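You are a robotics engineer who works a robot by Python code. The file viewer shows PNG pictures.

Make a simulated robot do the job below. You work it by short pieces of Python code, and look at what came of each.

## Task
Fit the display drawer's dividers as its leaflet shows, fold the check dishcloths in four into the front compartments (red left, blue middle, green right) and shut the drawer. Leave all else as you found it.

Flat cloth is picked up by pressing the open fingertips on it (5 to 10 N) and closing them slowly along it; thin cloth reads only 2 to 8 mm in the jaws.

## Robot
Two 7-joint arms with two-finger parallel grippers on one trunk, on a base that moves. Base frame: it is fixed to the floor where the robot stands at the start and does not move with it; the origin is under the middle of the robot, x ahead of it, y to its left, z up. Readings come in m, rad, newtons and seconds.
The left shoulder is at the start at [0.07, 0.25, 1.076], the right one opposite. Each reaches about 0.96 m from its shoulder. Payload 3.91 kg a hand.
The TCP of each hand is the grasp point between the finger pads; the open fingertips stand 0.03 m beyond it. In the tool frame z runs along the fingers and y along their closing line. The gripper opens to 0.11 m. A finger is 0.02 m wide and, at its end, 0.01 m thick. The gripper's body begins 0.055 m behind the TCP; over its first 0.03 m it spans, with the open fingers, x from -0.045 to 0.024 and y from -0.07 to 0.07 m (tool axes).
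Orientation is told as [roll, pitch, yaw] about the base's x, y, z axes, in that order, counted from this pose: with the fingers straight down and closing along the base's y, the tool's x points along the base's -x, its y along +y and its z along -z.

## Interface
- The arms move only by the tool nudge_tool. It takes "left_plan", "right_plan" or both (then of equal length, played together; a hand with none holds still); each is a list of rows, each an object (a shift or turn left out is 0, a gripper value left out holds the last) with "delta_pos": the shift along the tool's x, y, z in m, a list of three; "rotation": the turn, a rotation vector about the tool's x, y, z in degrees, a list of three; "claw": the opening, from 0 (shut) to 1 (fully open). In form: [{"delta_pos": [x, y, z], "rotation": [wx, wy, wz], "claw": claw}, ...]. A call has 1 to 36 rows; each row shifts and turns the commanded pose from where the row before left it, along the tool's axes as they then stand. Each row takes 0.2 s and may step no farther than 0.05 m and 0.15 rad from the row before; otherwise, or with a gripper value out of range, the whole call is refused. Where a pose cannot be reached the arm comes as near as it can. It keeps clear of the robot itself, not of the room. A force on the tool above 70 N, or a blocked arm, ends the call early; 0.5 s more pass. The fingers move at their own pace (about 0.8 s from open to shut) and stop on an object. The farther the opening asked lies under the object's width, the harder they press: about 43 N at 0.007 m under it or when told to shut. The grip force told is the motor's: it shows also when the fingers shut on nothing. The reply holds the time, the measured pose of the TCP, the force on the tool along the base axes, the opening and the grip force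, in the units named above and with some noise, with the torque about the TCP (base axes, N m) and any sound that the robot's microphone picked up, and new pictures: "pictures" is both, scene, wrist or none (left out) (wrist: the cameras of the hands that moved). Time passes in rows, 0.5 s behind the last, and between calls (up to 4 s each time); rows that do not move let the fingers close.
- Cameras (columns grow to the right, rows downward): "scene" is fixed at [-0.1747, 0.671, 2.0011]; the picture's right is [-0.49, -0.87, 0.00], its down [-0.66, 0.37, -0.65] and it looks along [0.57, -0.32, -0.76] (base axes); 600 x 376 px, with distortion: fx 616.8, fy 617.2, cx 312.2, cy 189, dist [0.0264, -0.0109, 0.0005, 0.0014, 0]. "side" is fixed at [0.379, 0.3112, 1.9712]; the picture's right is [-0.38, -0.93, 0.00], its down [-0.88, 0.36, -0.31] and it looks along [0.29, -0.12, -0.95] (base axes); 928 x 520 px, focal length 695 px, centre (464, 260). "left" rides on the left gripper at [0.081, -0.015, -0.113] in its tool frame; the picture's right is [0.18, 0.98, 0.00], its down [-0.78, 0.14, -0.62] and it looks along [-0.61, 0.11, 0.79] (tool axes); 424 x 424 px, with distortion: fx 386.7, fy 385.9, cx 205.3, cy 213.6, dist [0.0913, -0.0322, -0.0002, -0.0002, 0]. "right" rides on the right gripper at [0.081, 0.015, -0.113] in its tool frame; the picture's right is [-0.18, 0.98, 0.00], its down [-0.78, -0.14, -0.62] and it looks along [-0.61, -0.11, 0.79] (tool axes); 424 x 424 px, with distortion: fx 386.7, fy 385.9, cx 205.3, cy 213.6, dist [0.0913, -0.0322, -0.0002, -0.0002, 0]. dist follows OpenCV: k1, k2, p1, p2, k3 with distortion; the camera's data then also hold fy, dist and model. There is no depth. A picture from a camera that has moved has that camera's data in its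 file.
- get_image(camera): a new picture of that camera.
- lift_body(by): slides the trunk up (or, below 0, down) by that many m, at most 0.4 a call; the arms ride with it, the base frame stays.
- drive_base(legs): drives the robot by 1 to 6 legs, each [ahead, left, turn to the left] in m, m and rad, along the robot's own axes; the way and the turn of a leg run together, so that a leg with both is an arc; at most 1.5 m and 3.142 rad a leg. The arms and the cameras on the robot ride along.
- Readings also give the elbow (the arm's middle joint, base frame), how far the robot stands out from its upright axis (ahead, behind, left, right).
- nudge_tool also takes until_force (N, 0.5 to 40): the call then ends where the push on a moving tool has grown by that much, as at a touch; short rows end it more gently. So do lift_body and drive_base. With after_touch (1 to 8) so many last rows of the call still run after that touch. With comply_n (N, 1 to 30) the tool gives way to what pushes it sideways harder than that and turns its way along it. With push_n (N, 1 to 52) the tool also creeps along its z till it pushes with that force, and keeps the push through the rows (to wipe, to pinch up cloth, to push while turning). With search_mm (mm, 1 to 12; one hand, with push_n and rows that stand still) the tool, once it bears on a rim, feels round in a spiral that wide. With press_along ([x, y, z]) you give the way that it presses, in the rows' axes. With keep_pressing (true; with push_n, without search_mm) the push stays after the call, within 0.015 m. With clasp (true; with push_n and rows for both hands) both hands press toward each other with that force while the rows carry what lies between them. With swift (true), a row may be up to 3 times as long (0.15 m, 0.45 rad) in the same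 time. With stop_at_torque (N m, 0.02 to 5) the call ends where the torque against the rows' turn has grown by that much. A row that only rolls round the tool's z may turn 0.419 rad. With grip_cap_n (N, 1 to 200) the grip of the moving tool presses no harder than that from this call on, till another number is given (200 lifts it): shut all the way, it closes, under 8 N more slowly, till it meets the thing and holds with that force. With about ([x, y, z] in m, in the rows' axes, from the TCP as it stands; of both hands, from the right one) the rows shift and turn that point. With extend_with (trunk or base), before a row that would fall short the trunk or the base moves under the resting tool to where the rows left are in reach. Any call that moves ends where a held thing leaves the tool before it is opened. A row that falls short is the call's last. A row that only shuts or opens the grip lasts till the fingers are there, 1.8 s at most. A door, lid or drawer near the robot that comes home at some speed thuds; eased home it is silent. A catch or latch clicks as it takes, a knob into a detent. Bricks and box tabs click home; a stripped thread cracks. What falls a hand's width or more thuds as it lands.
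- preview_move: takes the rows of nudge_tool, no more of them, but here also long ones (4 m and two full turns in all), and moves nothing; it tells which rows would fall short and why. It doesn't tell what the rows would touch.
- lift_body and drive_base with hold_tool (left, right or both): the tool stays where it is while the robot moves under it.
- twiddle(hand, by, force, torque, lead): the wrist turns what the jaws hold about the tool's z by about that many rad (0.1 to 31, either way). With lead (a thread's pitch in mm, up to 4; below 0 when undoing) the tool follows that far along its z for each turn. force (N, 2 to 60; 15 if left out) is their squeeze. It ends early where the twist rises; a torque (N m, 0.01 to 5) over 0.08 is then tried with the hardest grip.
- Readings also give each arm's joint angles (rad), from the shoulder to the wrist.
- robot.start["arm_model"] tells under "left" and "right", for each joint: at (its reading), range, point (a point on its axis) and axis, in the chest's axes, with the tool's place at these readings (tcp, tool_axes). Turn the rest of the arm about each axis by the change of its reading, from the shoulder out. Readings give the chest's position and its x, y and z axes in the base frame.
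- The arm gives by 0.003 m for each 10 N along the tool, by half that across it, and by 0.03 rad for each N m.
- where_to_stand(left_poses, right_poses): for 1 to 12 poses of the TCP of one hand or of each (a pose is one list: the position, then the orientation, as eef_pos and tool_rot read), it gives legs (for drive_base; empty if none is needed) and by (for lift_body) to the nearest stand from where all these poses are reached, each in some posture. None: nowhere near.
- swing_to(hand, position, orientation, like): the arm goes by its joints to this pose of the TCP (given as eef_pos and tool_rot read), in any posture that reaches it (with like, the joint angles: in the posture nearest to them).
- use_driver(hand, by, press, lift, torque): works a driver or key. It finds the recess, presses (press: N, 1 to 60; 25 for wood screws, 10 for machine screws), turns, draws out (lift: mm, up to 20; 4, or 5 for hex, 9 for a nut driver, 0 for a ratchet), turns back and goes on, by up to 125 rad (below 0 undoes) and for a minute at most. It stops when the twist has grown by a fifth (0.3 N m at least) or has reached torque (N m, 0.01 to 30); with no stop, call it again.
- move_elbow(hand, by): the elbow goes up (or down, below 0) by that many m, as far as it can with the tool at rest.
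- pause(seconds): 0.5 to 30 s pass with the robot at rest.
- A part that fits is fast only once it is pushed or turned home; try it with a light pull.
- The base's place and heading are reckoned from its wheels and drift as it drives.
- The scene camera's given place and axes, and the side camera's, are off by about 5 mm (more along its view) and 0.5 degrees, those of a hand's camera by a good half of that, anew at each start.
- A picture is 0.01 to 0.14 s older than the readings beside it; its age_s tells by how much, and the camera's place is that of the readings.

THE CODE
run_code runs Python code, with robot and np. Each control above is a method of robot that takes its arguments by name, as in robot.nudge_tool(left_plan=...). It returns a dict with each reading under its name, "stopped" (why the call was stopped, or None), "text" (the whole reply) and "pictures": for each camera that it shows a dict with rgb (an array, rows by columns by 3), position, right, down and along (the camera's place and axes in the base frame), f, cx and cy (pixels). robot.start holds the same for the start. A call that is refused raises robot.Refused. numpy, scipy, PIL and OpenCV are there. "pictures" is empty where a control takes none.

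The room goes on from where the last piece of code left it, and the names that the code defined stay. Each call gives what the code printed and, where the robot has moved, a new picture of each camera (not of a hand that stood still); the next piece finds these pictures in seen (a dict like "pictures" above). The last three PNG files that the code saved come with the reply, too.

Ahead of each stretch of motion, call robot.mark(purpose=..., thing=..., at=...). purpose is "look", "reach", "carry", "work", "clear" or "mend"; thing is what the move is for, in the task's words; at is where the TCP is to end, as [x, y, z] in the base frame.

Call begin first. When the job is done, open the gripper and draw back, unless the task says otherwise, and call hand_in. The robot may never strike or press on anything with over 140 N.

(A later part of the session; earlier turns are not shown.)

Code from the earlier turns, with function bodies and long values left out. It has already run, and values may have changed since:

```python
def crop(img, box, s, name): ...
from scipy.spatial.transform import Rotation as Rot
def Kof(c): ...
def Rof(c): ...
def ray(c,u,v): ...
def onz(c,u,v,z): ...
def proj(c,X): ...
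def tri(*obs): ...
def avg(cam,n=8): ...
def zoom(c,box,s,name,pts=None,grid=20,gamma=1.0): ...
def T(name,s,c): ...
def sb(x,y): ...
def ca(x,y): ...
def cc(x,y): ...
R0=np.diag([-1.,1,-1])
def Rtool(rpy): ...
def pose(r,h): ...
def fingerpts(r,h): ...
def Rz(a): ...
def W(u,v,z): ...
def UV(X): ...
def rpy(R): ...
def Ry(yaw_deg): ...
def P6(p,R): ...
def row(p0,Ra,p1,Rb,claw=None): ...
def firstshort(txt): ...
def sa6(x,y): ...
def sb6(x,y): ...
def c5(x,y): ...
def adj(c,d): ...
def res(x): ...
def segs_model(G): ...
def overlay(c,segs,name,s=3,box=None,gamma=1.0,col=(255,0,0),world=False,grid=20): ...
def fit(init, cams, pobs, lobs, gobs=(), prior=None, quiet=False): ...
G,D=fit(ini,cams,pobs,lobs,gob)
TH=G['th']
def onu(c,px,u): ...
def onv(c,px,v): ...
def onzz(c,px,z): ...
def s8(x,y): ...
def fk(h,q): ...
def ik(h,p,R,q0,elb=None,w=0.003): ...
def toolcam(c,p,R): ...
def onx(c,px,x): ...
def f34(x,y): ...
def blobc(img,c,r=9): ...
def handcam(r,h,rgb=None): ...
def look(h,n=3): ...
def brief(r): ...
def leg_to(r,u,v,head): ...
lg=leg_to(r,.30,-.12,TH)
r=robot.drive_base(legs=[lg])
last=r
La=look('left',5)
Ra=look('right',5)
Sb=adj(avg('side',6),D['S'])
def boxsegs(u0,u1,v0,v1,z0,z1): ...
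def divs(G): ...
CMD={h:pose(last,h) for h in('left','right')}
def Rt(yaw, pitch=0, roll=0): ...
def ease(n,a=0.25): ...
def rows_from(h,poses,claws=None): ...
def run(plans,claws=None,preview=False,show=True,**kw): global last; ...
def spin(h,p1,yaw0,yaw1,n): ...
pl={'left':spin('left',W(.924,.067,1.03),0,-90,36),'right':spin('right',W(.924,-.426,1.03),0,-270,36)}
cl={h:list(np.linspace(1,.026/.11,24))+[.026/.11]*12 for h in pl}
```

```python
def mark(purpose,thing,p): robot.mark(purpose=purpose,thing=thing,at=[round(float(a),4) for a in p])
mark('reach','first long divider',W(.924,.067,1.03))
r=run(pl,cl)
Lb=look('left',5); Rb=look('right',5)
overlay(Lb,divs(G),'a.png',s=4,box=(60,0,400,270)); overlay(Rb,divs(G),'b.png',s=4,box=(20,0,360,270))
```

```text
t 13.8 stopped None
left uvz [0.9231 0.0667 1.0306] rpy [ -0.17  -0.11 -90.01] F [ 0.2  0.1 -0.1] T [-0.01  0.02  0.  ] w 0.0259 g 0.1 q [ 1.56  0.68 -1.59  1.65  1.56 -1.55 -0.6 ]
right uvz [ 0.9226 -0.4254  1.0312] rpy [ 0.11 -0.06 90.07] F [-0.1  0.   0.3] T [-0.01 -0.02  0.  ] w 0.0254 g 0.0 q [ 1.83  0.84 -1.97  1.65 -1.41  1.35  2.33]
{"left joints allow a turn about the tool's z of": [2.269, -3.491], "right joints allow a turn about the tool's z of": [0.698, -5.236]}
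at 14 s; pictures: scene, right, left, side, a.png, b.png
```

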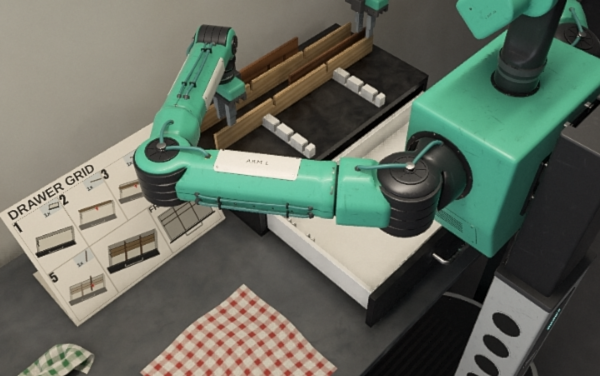

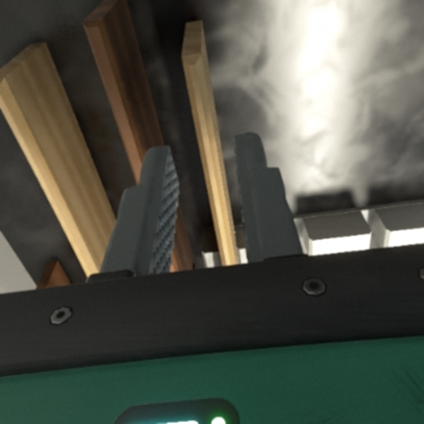

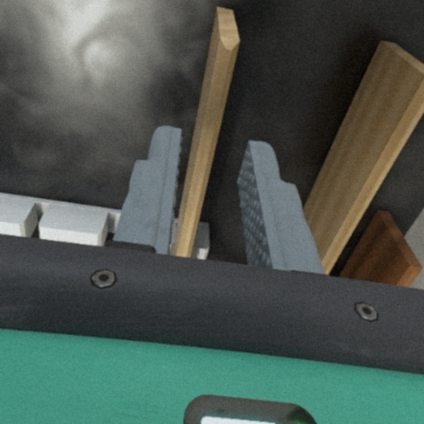

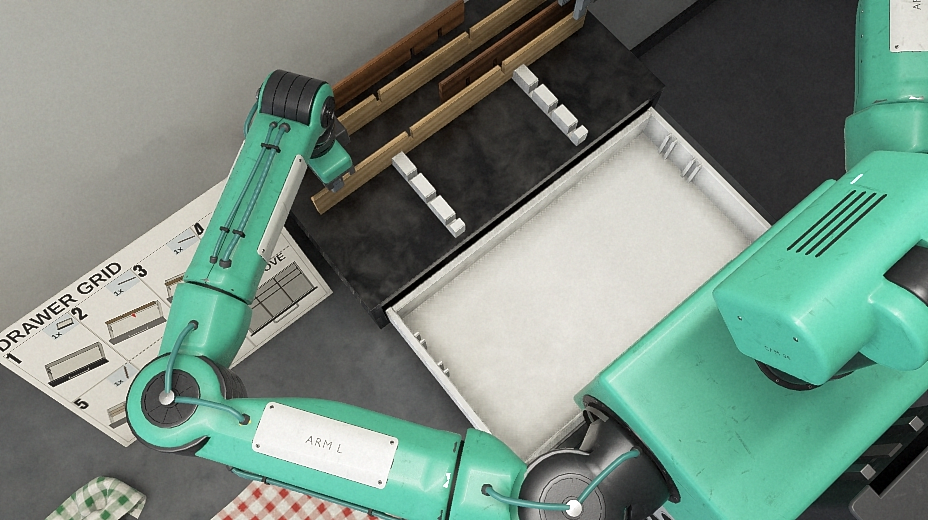

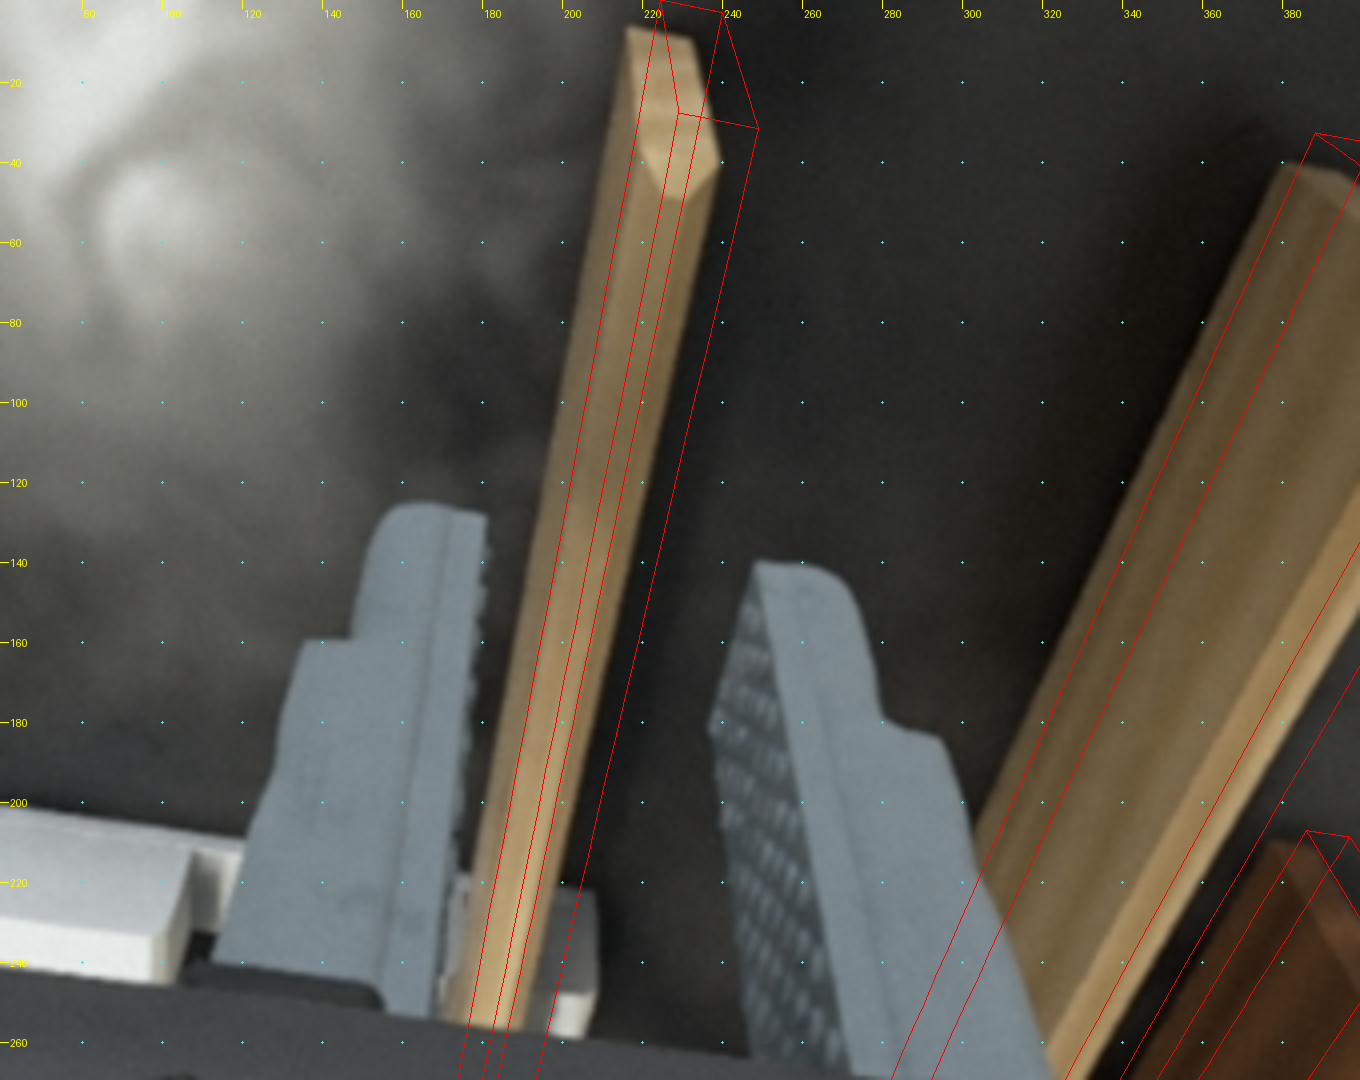

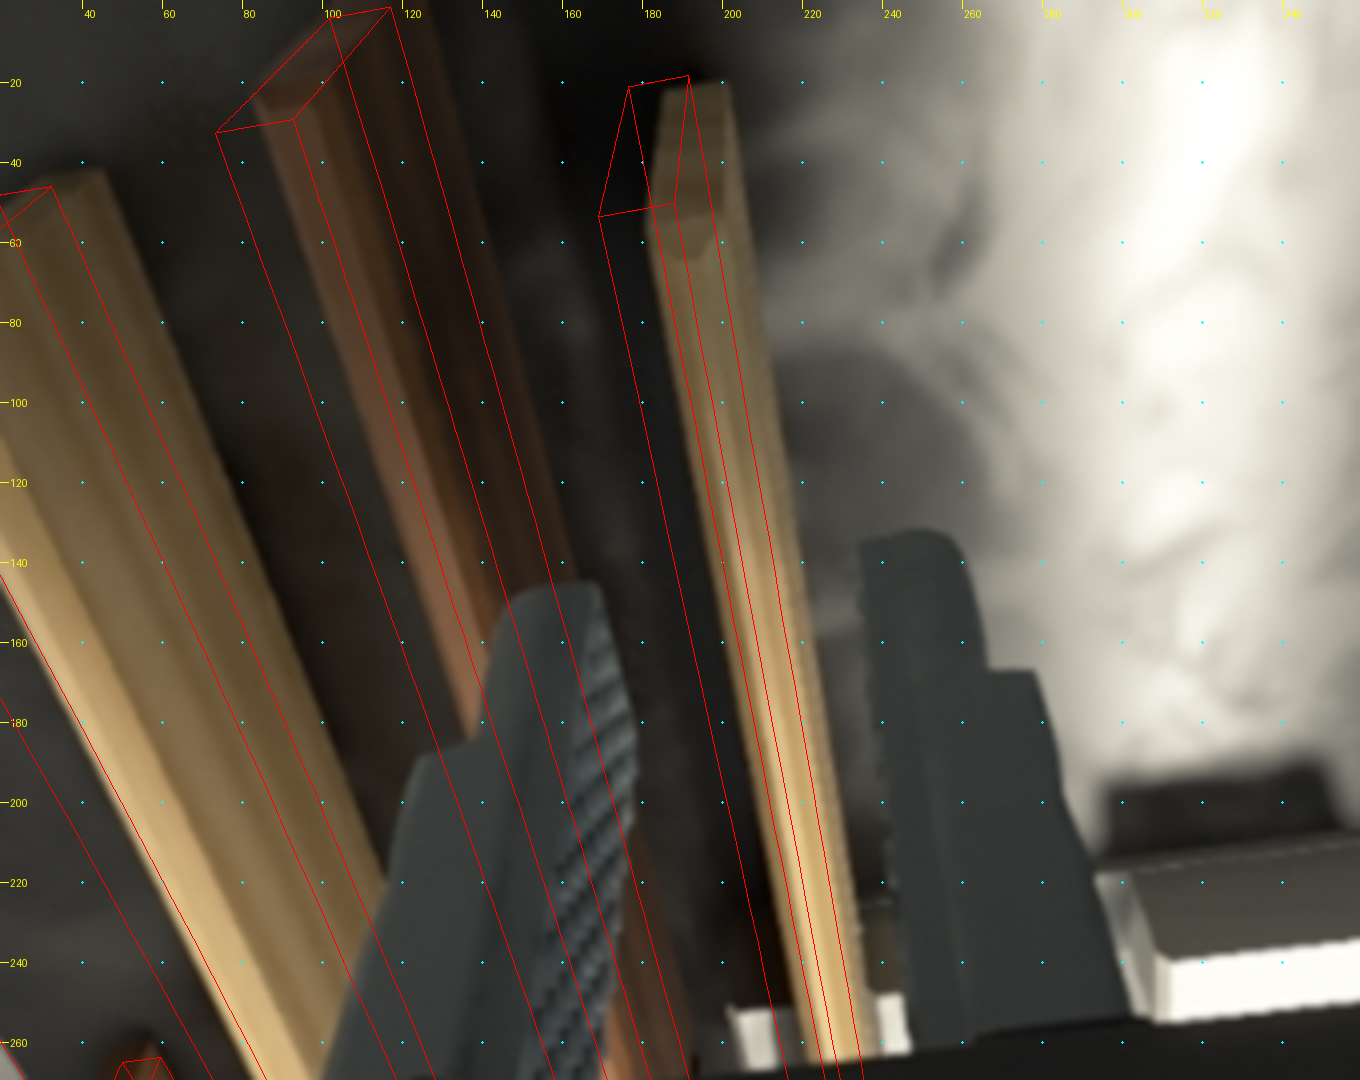

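```python
def Z(box,s): return lambda x,y:(box[0]+x/s-.5,box[1]+y/s-.5)
la=Z((0,0),3.4); ra=Z((110,0),4.5); lb=Z((60,0),4); rb=Z((20,0),4)
def tr(*o): X,e=tri(*[(c,*p) for c,p in o]); return UV(X),e
print('L2 l bot front',tr((La,la(798,338)),(Lb,lb(1283,163))))
print('D2 l bot front',tr((La,la(364,446)),(Lb,lb(1270,840))))
print('L1 r bot front',tr((Ra,ra(184,68)),(Rb,rb(727,80))))
print('L1 r top front',tr((Ra,ra(147,139)),(Rb,rb(723,213))))
print('L1 r top back',tr((Ra,ra(161,194)),(Rb,rb(645,227))))
print('L2 r bot front',tr((Ra,ra(279,481)),(Rb,rb(106,169))))
print('D1 r top back',tr((Ra,ra(128,407)),(Rb,rb(250,105))))
for z in(.965,.97,.975):
    print(z,[onzz(Lb,lb(*p),z) for p in[(641,146),(720,163),(445,1020),(522,1025)]],[onzz(Rb,rb(*p),z) for p in[(723,213),(645,227),(880,1050),(812,1058)]])
for z in(.915,.92):
    print(z,[onzz(Lb,lb(*p),z) for p in[(628,27),(691,40)]],[onzz(Rb,rb(*p),z) for p in[(727,80),(665,93)]])
```

```text
L2 l bot front (array([1.0071, 0.1059, 0.9224]), [0.0012, 0.0012])
D2 l bot front (array([ 1.0577, -0.0004,  0.9192]), [0.0009, 0.0009])
L1 r bot front (array([ 0.9174, -0.4632,  0.9289]), [0.0004, 0.0004])
L1 r top front (array([ 0.9172, -0.4631,  0.9833]), [0.0002, 0.0002])
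L1 r top back (array([ 0.9253, -0.4631,  0.9837]), [0.0005, 0.0005])
L2 r bot front (array([ 1.0003, -0.4648,  0.924 ]), [0.0008, 0.0008])
D1 r top back (array([ 0.9598, -0.4793,  0.982 ]), [0.0003, 0.0003])
0.965 [array([0.92  , 0.1038, 0.965 ]), array([0.9285, 0.1037, 0.965 ]), array([ 0.9154, -0.0275,  0.965 ]), array([ 0.9275, -0.0264,  0.965 ])] [array([ 0.9181, -0.4581,  0.965 ]), array([ 0.9269, -0.4581,  0.965 ]), array([ 0.9158, -0.3262,  0.965 ]), array([ 0.927 , -0.3262,  0.965 ])]
0.97 [array([0.9196, 0.105 , 0.97  ]), array([0.9279, 0.1049, 0.97  ]), array([ 0.9152, -0.0227,  0.97  ]), array([ 0.927 , -0.0216,  0.97  ])] [array([ 0.9178, -0.4595,  0.97  ]), array([ 0.9263, -0.4595,  0.97  ]), array([ 0.9156, -0.3312,  0.97  ]), array([ 0.9264, -0.3312,  0.97  ])]
0.975 [array([0.9192, 0.1062, 0.975 ]), array([0.9273, 0.1061, 0.975 ]), array([ 0.9149, -0.0178,  0.975 ]), array([ 0.9264, -0.0167,  0.975 ])] [array([ 0.9175, -0.4609,  0.975 ]), array([ 0.9258, -0.4609,  0.975 ]), array([ 0.9154, -0.3363,  0.975 ]), array([ 0.9259, -0.3363,  0.975 ])]
0.915 [array([0.9191, 0.1055, 0.915 ]), array([0.9274, 0.1055, 0.915 ])] [array([ 0.9176, -0.4605,  0.915 ]), array([ 0.9261, -0.4604,  0.915 ])]
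0.92 [array([0.9188, 0.1063, 0.92  ]), array([0.927 , 0.1064, 0.92  ])] [array([ 0.9174, -0.4615,  0.92  ]), array([ 0.9257, -0.4614,  0.92  ])]
at 14 s; pictures: none, as the robot has not moved
```

```python
def line(h,p1,R1=None,n=4,frm=None,a=.25):
    p0,Ra=frm or CMD[h]; R1=Ra if R1 is None else R1; rv=Rot.from_matrix(Ra.T@R1).as_rotvec()
    return [(p0+(np.array(p1)-p0)*s,Ra@Rot.from_rotvec(rv*s).as_matrix()) for s in ease(n,a)]
def by(h,du=0,dv=0,dz=0): return CMD[h][0]+W(du,dv,dz)
mark('reach','first long divider',W(.923,.067,.986))
pl={'left':line('left',by('left',0,0,-.044),n=5),'right':line('right',by('right',-.0013,0,-.0385),n=5)}
for h in pl: pl[h]+= [pl[h][-1]]*3
r=run(pl,{h:[None]*6+[0,0] for h in pl})
Lc=look('left',4); Rc=look('right',4)
zoom(Lc,(120,0,320,270),4,'a.png'); zoom(Rc,(100,0,300,270),4,'b.png')
```

```text
t 15.7 stopped None
left uvz [0.9226 0.0672 0.9865] rpy [ -0.11   0.29 -90.12] F [-0.2  0.1  0.1] T [-0.03  0.11 -0.06] w 0.0074 g 43.2 q [ 1.5   0.68 -1.61  1.64  1.5  -1.49 -0.6 ]
right uvz [ 0.9215 -0.4255  0.9925] rpy [ 0.11 -0.23 89.9 ] F [0.3 0.  0.5] T [ 0.03 -0.07 -0.12] w 0.0074 g 43.0 q [ 1.79  0.83 -2.01  1.65 -1.44  1.28  2.34]
{"left joints allow a turn about the tool's z of": [2.269, -3.665], "right joints allow a turn about the tool's z of": [0.698, -5.236]}
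at 16 s; pictures: scene, right, left, side, a.png, b.png
```

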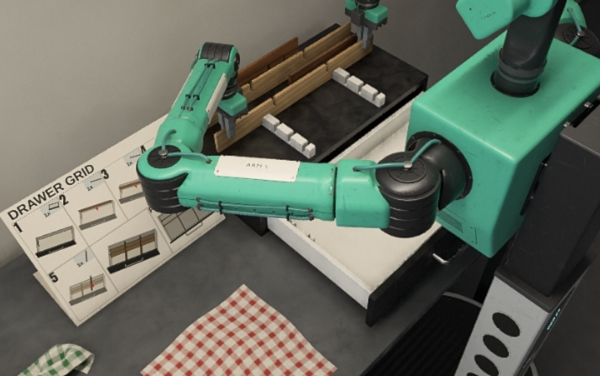

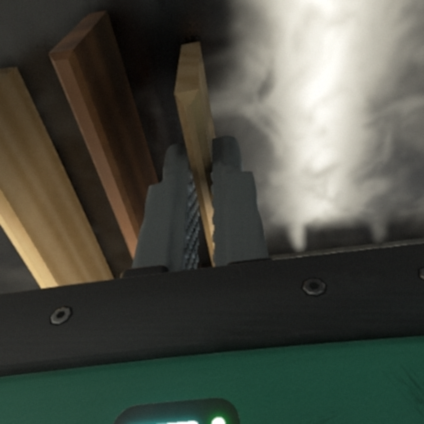

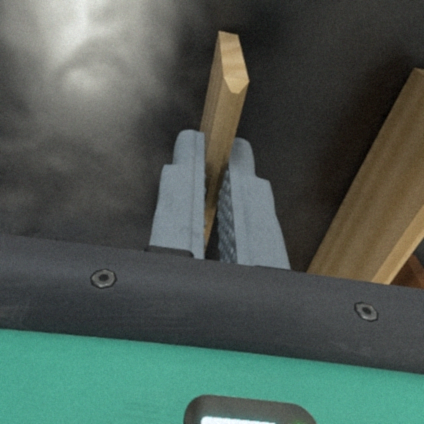

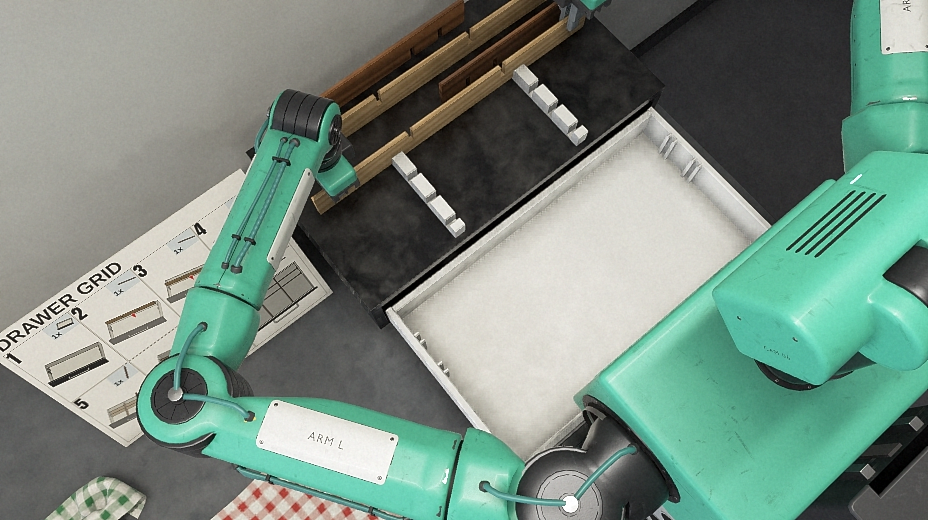

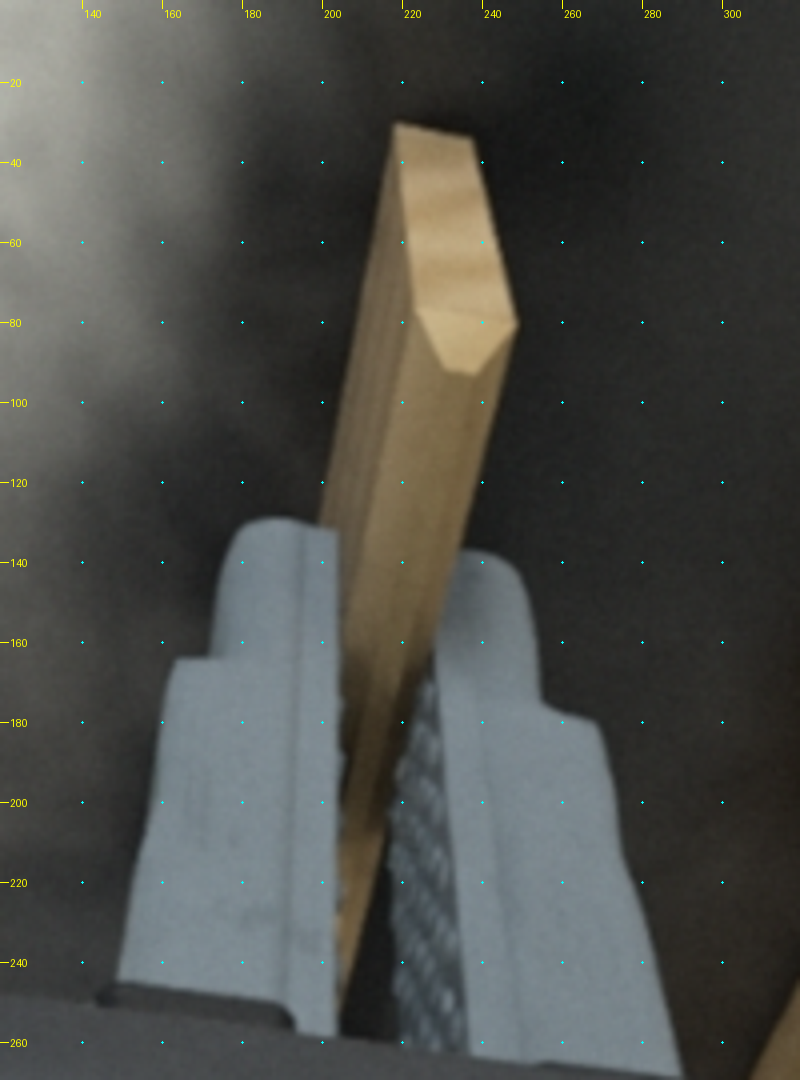

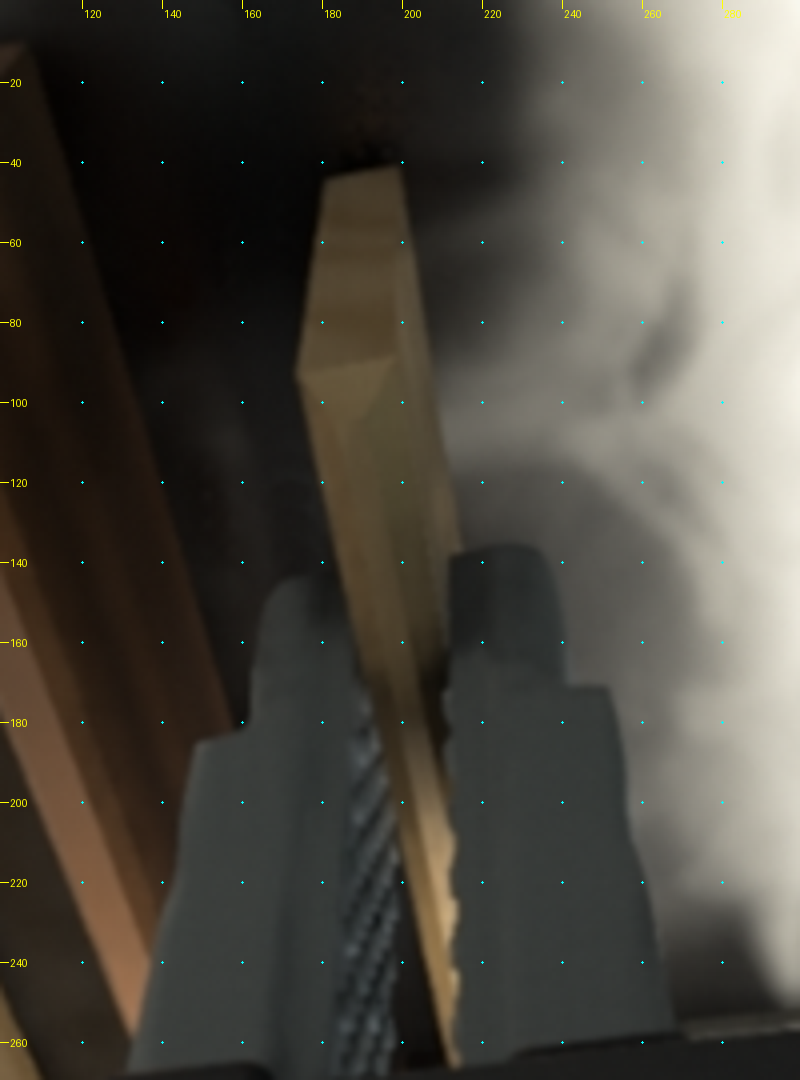

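```python
lc=Z((120,0),4); rc=Z((100,0),4)
def inT(c,X): return c['R'].T@(X-c['p'])
for nm,c0,c1,z0,z1,pp in(('L',Lb,Lc,lb,lc,[((628,27),(395,122)),((691,40),(473,138)),((641,146),(414,308)),((720,163),(518,326))]),('R',Rb,Rc,rb,rc,[((727,80),(400,165)),((665,93),(325,179)),((723,213),(397,355)),((645,227),(297,373))])):
    for a,b in pp:
        X,e=tri((c0,*z0(*a)),(c1,*z1(*b))); print(nm,UV(X),inT(c1,X),e)
def path(pts,vmax=.03,r=.03,a=.2):
    # rounded polyline, sampled with an eased pace; returns points
    pts=[np.array(p,float) for p in pts]; q=[pts[0]]
    for i in range(1,len(pts)-1):
        d0=pts[i-1]-pts[i]; d1=pts[i+1]-pts[i]; k=min(r,np.linalg.norm(d0)*(.5 if i>1 else .9),np.linalg.norm(d1)*(.5 if i<len(pts)-2 else .9))
        A=pts[i]+d0/np.linalg.norm(d0)*k; B=pts[i]+d1/np.linalg.norm(d1)*k
        q+=[(1-t)**2*A+2*t*(1-t)*pts[i]+t*t*B for t in np.linspace(0,1,9)]
    q.append(pts[-1]); q=np.array(q); s=np.r_[0,np.cumsum(np.linalg.norm(np.diff(q,axis=0),axis=1))]
    n=max(2,int(np.ceil(s[-1]/vmax/(1-a))))
    return q,s,n
def flow(h,pts,R1=None,n=None,vmax=.03,r=.03,rs=(0,1),a=.2,frm=None):
    p0,Ra=frm or CMD[h]; q,s,n0=path([p0]+list(pts),vmax,r,a); R1=Ra if R1 is None else R1
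    rv=Rot.from_matrix(Ra.T@R1).as_rotvec()
    n=n or max(n0,int(np.ceil(np.linalg.norm(rv)/.14/(rs[1]-rs[0])/(1-a)))); out=[]
    for e in ease(n,a):
        t=np.clip((e-rs[0])/(rs[1]-rs[0]),0,1)
        out.append((np.array([np.interp(e*s[-1],s,q[:,k]) for k in range(3)]),Ra@Rot.from_rotvec(rv*t).as_matrix()))
    return out
pl={h:flow(h,[by(h,0,0,.065),by(h,-.255,0,.065),by(h,-.255,0,-.03)],vmax=.028,r=.025) for h in('left','right')}
print(len(pl['left'])); run(pl,preview=True)
```

```text
L [0.9189 0.1063 0.9196] [ 0.0384 -0.0037  0.0668] [0.0001, 0.0001]
L [0.9267 0.1072 0.9245] [0.0394 0.0041 0.0619] [0.0002, 0.0002]
L [0.9188 0.1074 0.9802] [ 0.0398 -0.0039  0.0063] [0.0, 0.0]
L [0.9269 0.1071 0.9792] [0.0395 0.0042 0.0072] [0.0001, 0.0001]
R [ 0.9172 -0.4615  0.9201] [0.0358 0.0032 0.0722] [0.0002, 0.0002]
R [ 0.9257 -0.4611  0.9185] [ 0.0354 -0.0053  0.0738] [0.0001, 0.0001]
R [ 0.9171 -0.461   0.9758] [0.0352 0.0034 0.0165] [0.0004, 0.0004]
R [ 0.9254 -0.4612  0.9767] [ 0.0354 -0.0049  0.0156] [0.0002, 0.0002]
18
every row is in reach
at 16 s; pictures: scene, side
```

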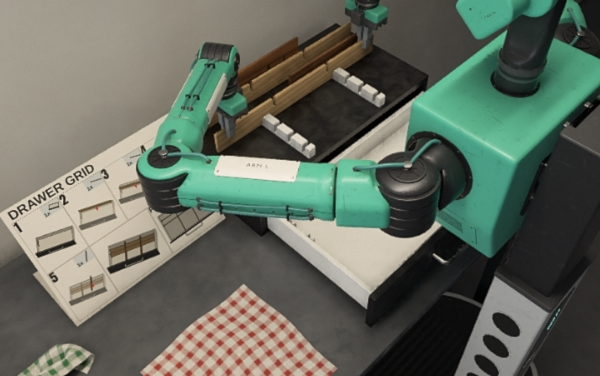

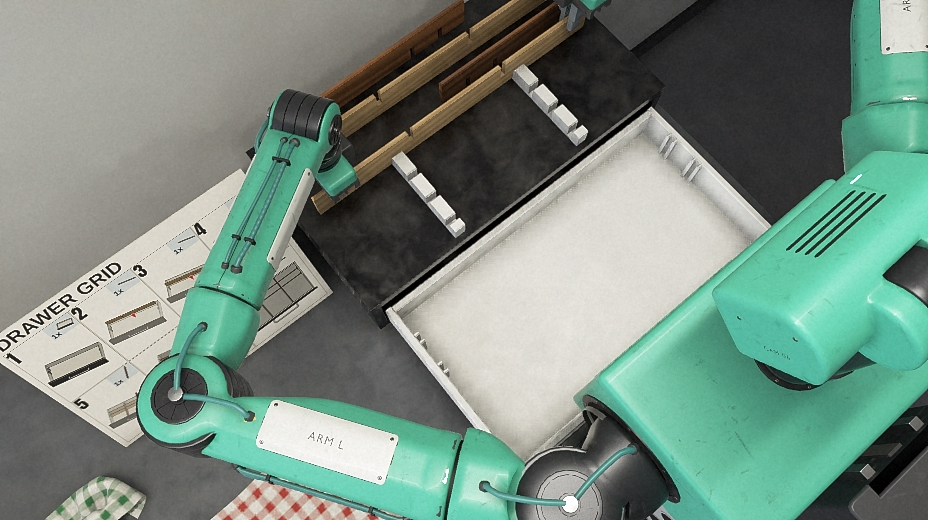

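```python
pl={h:flow(h,[by(h,0,0,.075),by(h,-.255,0,.075),by(h,-.255,0,-.03)],n=22,r=.03) for h in('left','right')}
mark('carry','first long divider',pl['left'][-1][0])
r=run(pl)
Ld=look('left',5); Rd=look('right',5)
zoom(Ld,(130,0,330,150),7,'a.png',grid=10); zoom(Rd,(90,0,290,150),7,'b.png',grid=10)
```

```text
t 20.6 stopped None
left uvz [0.6678 0.0668 0.9572] rpy [ -0.23   0.11 -90.24] F [-0.6 -3.2 -0.5] T [ 0.12  0.12 -0.11] w 0.0074 g 43.6 q [ 1.4   0.93 -1.7   2.41  1.3  -1.48 -0.07]
right uvz [ 0.6668 -0.4253  0.9632] rpy [ 0.    0.   89.78] F [ 0.7  3.1 -1. ] T [-0.27 -0.13 -0.21] w 0.0074 g 43.4 q [ 1.81  1.23 -2.13  2.42 -1.78  1.29  2.77]
{"left joints allow a turn about the tool's z of": [2.967, -3.142], "right joints allow a turn about the tool's z of": [0.175, -5.76]}
at 21 s; pictures: scene, right, left, side, a.png, b.png
```

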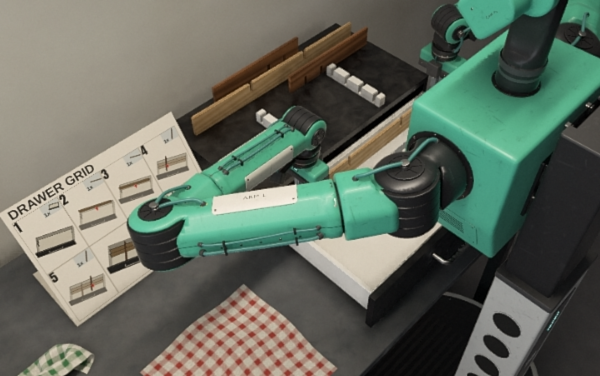

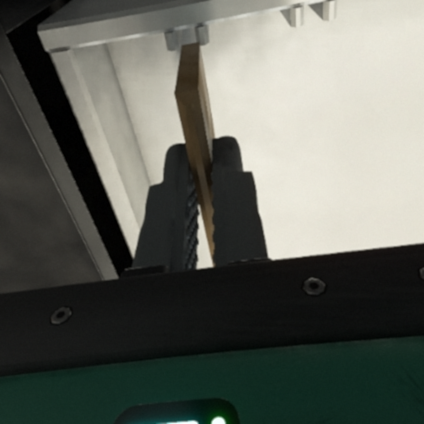

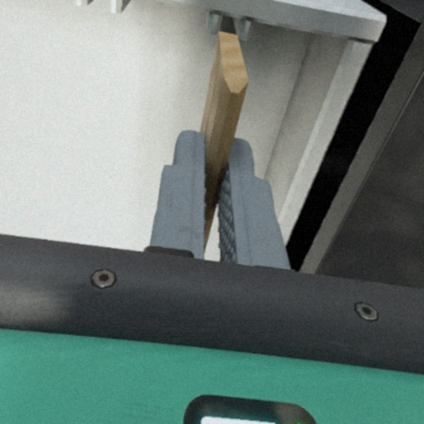

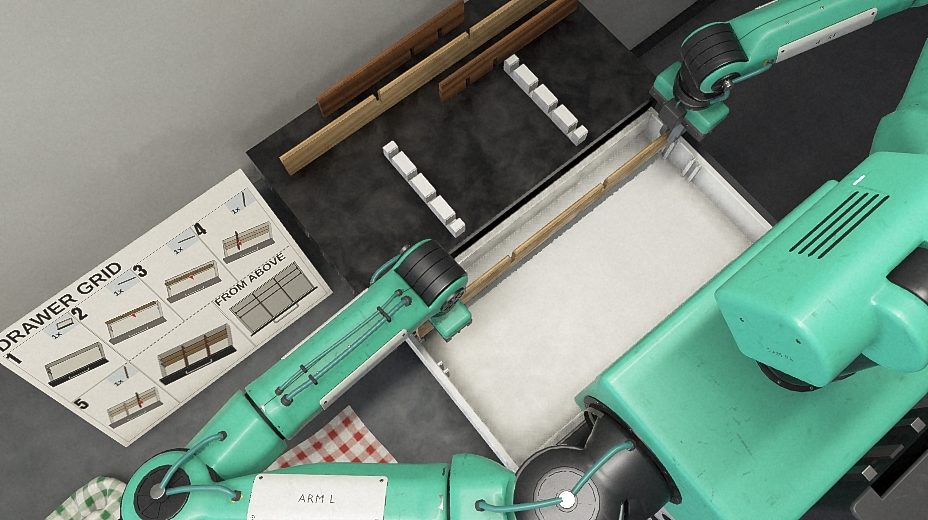

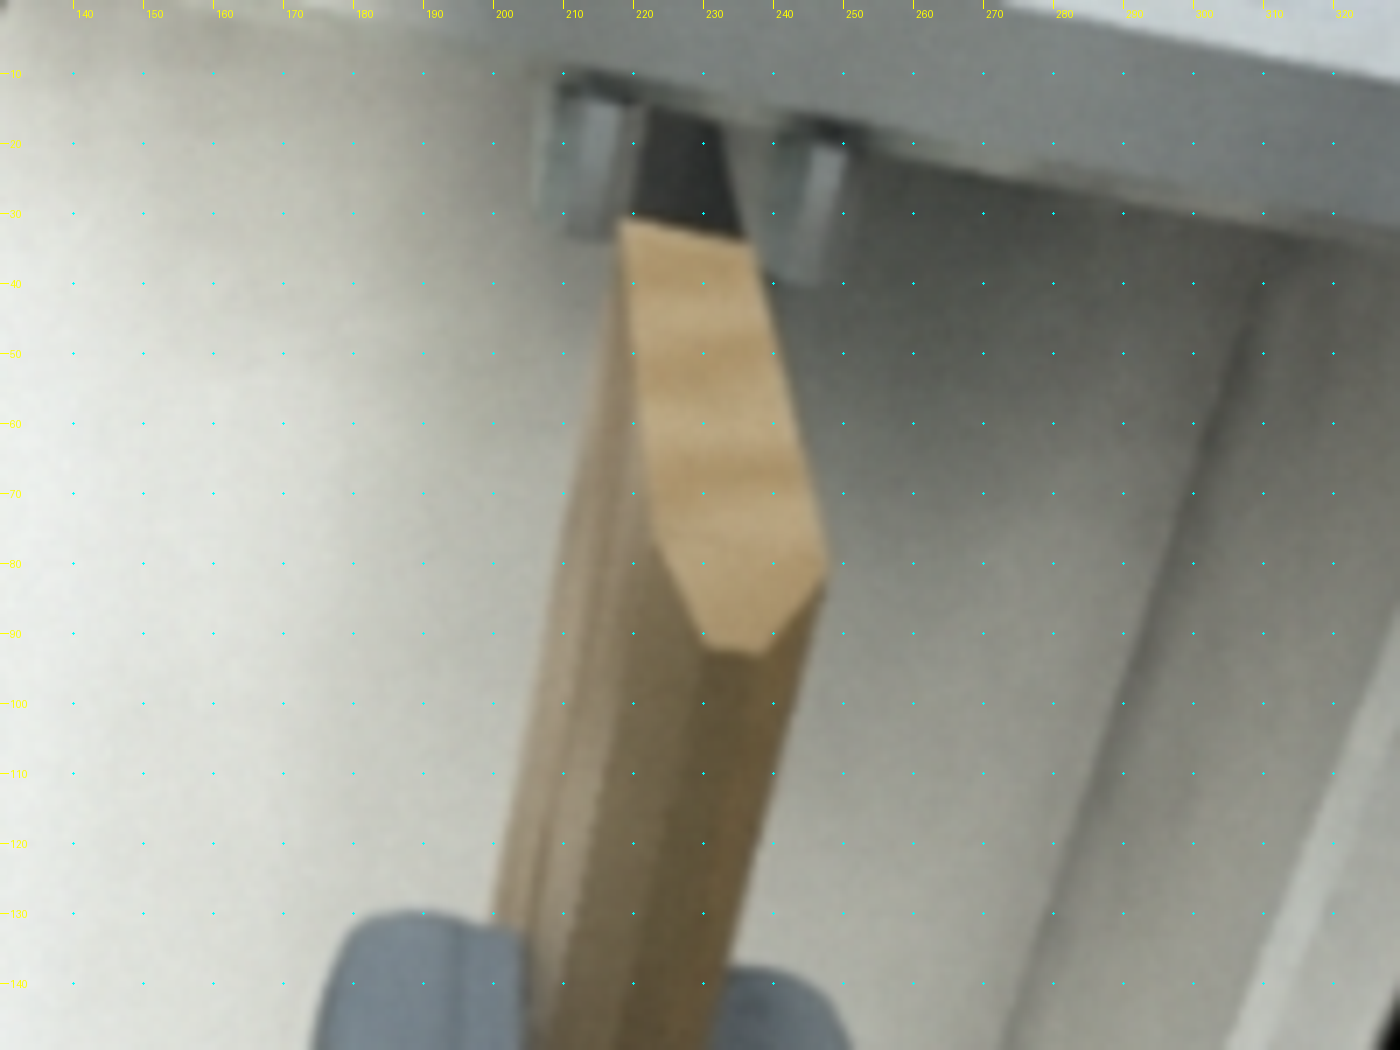

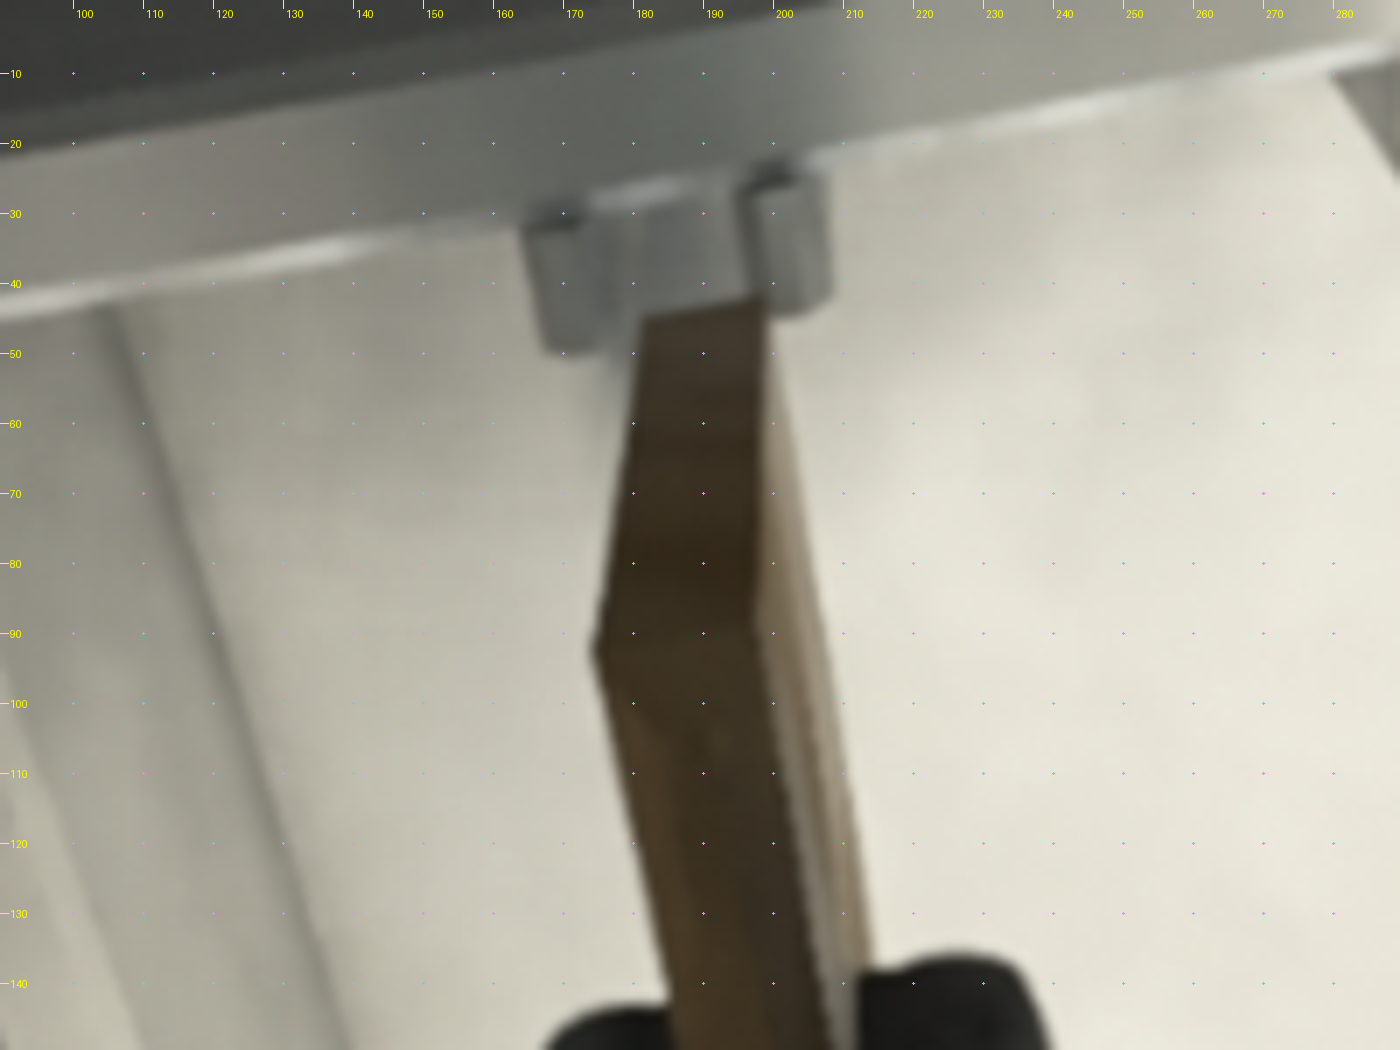

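```python
ld=Z((130,0),7); rd=Z((90,0),7)
for z in (.866,.872):
    print('L ribs',[onzz(Ld,ld(*p),z) for p in[(600,150),(826,190),(533,150),(868,200)]],'wall',[onzz(Ld,ld(*p),z) for p in[(680,98),(1000,178)]])
    print('R ribs',[onzz(Rd,rd(*p),z) for p in[(532,290),(830,235)]],'wall',[onzz(Rd,rd(*p),z) for p in[(350,262),(650,202),(1100,118)]])
print('L end',[onzz(Ld,ld(*p),Ld['p'][2]-.065) for p in[(620,217),(752,243)]])
print('R end',[onzz(Rd,rd(*p),Rd['p'][2]-.073) for p in[(643,317),(765,293)]])
print('L front ribs',[onzz(Ld,p,.868) for p in[(85,3),(118,10)]],'R front ribs',[onzz(Rd,p,.868) for p in[(297,15),(329,10)]])
```

```text
L ribs [array([0.6633, 0.104 , 0.866 ]), array([0.6789, 0.1042, 0.866 ]), array([0.6589, 0.1032, 0.866 ]), array([0.6819, 0.1041, 0.866 ])] wall [array([0.668 , 0.1079, 0.866 ]), array([0.6903, 0.1069, 0.866 ])]
R ribs [array([ 0.6806, -0.4581,  0.866 ]), array([ 0.6589, -0.458 ,  0.866 ])] wall [array([ 0.693, -0.462,  0.866]), array([ 0.671 , -0.4622,  0.866 ]), array([ 0.6392, -0.4619,  0.866 ])]
L ribs [array([0.663 , 0.1052, 0.872 ]), array([0.6781, 0.1054, 0.872 ]), array([0.6587, 0.1044, 0.872 ]), array([0.681 , 0.1053, 0.872 ])] wall [array([0.6675, 0.109 , 0.872 ]), array([0.6892, 0.108 , 0.872 ])]
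R ribs [array([ 0.6798, -0.4595,  0.872 ]), array([ 0.6586, -0.4594,  0.872 ])] wall [array([ 0.6918, -0.4633,  0.872 ]), array([ 0.6705, -0.4635,  0.872 ]), array([ 0.6396, -0.4632,  0.872 ])]
L end [array([0.6637, 0.1059, 0.8919]), array([0.6718, 0.1059, 0.8919])]
R end [array([ 0.6706, -0.4609,  0.89  ]), array([ 0.6626, -0.461 ,  0.89  ])]
L front ribs [array([0.604 , 0.1007, 0.868 ]), array([0.6186, 0.1007, 0.868 ])] R front ribs [array([ 0.6157, -0.4585,  0.868 ]), array([ 0.6009, -0.4578,  0.868 ])]
at 21 s; pictures: none, as the robot has not moved
```

```python
pl={}
for h,du in(('left',.0022),('right',.0029)):
    a=line(h,by(h,du,0,-.012),n=2); b=line(h,by(h,du,0,-.095),n=16,frm=a[-1],a=.01); pl[h]=a+b
mark('work','first long divider',pl['left'][-1][0])
r=run(pl,until_force=10); print(r['text'][-400:])
```

```text
t 24.9 stopped stopped in row 18 (left hand): the force on the tool changed by as much as was asked; the commanded pose now lies on the row's line, as far along as the tool got
left uvz [0.6702 0.0671 0.8741] rpy [ -0.11   0.29 -90.18] F [-0.3 -0.4 -0.4] T [ 0.03  0.06 -0.11] w 0.0074 g 42.7 q [ 1.26  0.89 -1.8   2.31  1.1  -1.37 -0.08]
right uvz [ 0.6703 -0.4253  0.8789] rpy [-0.11 -0.17 89.78] F [0.9 0.  0.4] T [-0.01 -0.1  -0.15] w 0.0074 g 42.9 q [ 1.52  1.18 -2.08  2.32 -1.99  1.18  2.8 ]
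{"left joints allow a turn about the tool's z of": [3.142, -3.491], "right joints allow a turn about the tool's z of": [0.175, -5.76], 'stopped in row 18 (left hand)': "the force on the tool changed by as much as was asked; the commanded pose now lies on the row's line, as far along as the tool got"}
t (down, up): [-0.67, 0.27]
robot x, y, heading: [0.324, -0.0344, 0.289]
stands out: [0.43, 0.29, 0.62, 0.69]
chest position: [0.3256, -0.0333, 1.2342]
chest axes: [[0.959, 0.2832, -0.003], [-0.2832, 0.9591, 0.0004], [0.003, 0.0005, 1.0]]
stopped in row 18 (left hand): the force on the tool changed by as much as was asked; the commanded pose now lies on the row's line, as far along as the tool got
at 25 s; pictures: scene, right, left, side
```

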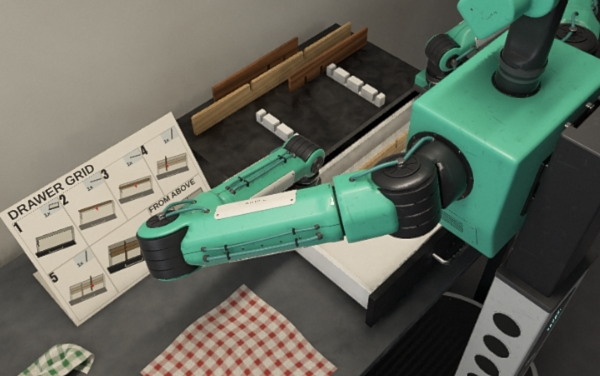

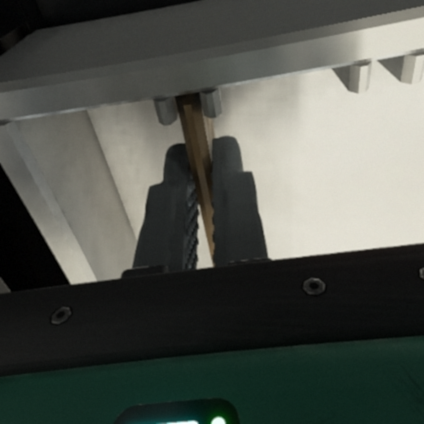

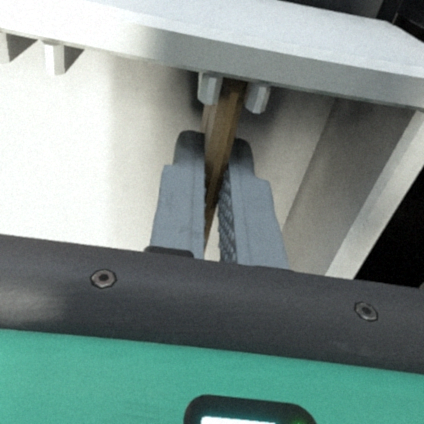

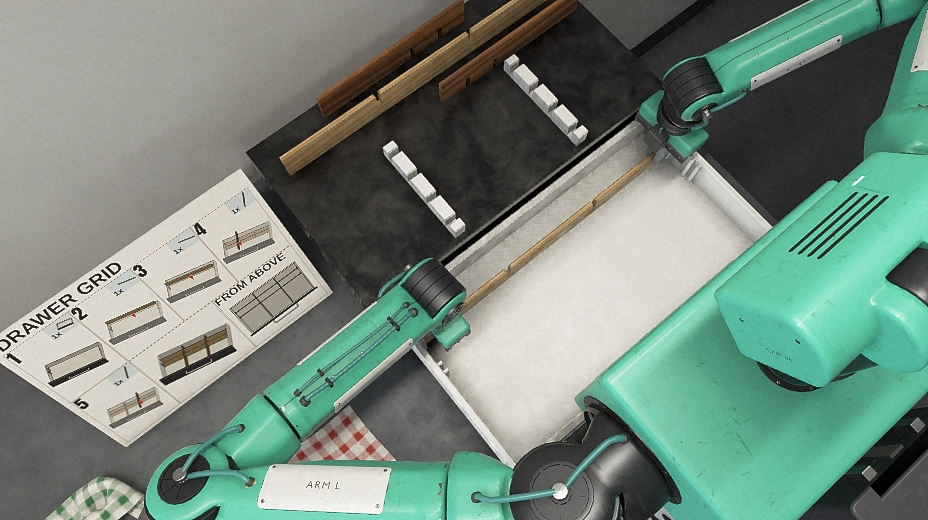

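```python
mark('work','first long divider',by('left',0,0,-.003))
pl={h:line(h,by(h,0,0,-.015),n=8,a=.01) for h in('left','right')}
r=run(pl,until_force=22); print([l for l in r['text'].split('\n') if 'sound' in l or 'click' in l or 'hear' in l])
```

```text
t 26.6 stopped stopped in row 6 (left hand): the force on the tool changed by as much as was asked; the commanded pose now lies on the row's line, as far along as the tool got
left uvz [0.6711 0.0669 0.8741] rpy [ -0.11   0.29 -90.18] F [1.1 0.5 3.1] T [ 0.17  0.12 -0.04] w 0.0074 g 42.7 q [ 1.26  0.89 -1.8   2.31  1.1  -1.37 -0.08]
right uvz [ 0.6713 -0.4255  0.8788] rpy [ 0.   -0.11 89.96] F [-0.1 -0.4  2.1] T [-0.06 -0.24 -0.25] w 0.0074 g 43.0 q [ 1.52  1.18 -2.08  2.32 -1.99  1.18  2.79]
{"left joints allow a turn about the tool's z of": [3.142, -3.491], "right joints allow a turn about the tool's z of": [0.175, -5.76], 'stopped in row 6 (left hand)': "the force on the tool changed by as much as was asked; the commanded pose now lies on the row's line, as far along as the tool got"}
[]
at 27 s; pictures: scene, side
```

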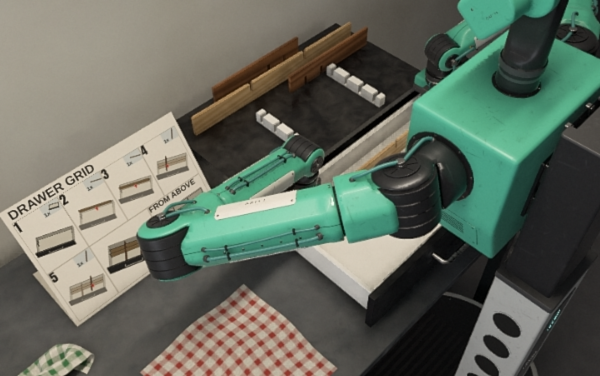

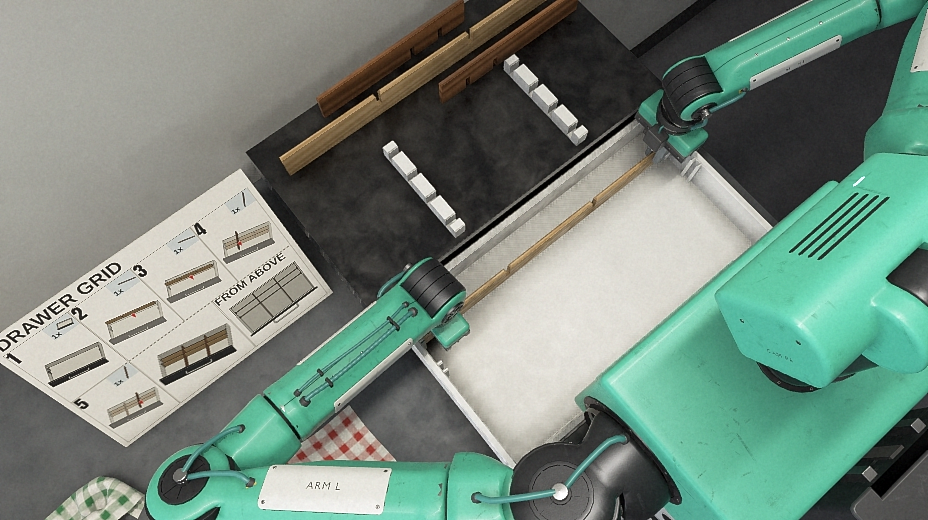

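```python
Le=look('left',5); Re=look('right',5); Sc=adj(avg('side',5),D['S'])
zoom(Le,(0,0,424,290),3.3,'a.png',gamma=.8); zoom(Re,(0,0,424,290),3.3,'b.png',gamma=.8)
zoom(Sc,(450,130,720,330),5,'c.png',grid=0)
```

```text
at 27 s; pictures: a.png, b.png, c.png
```

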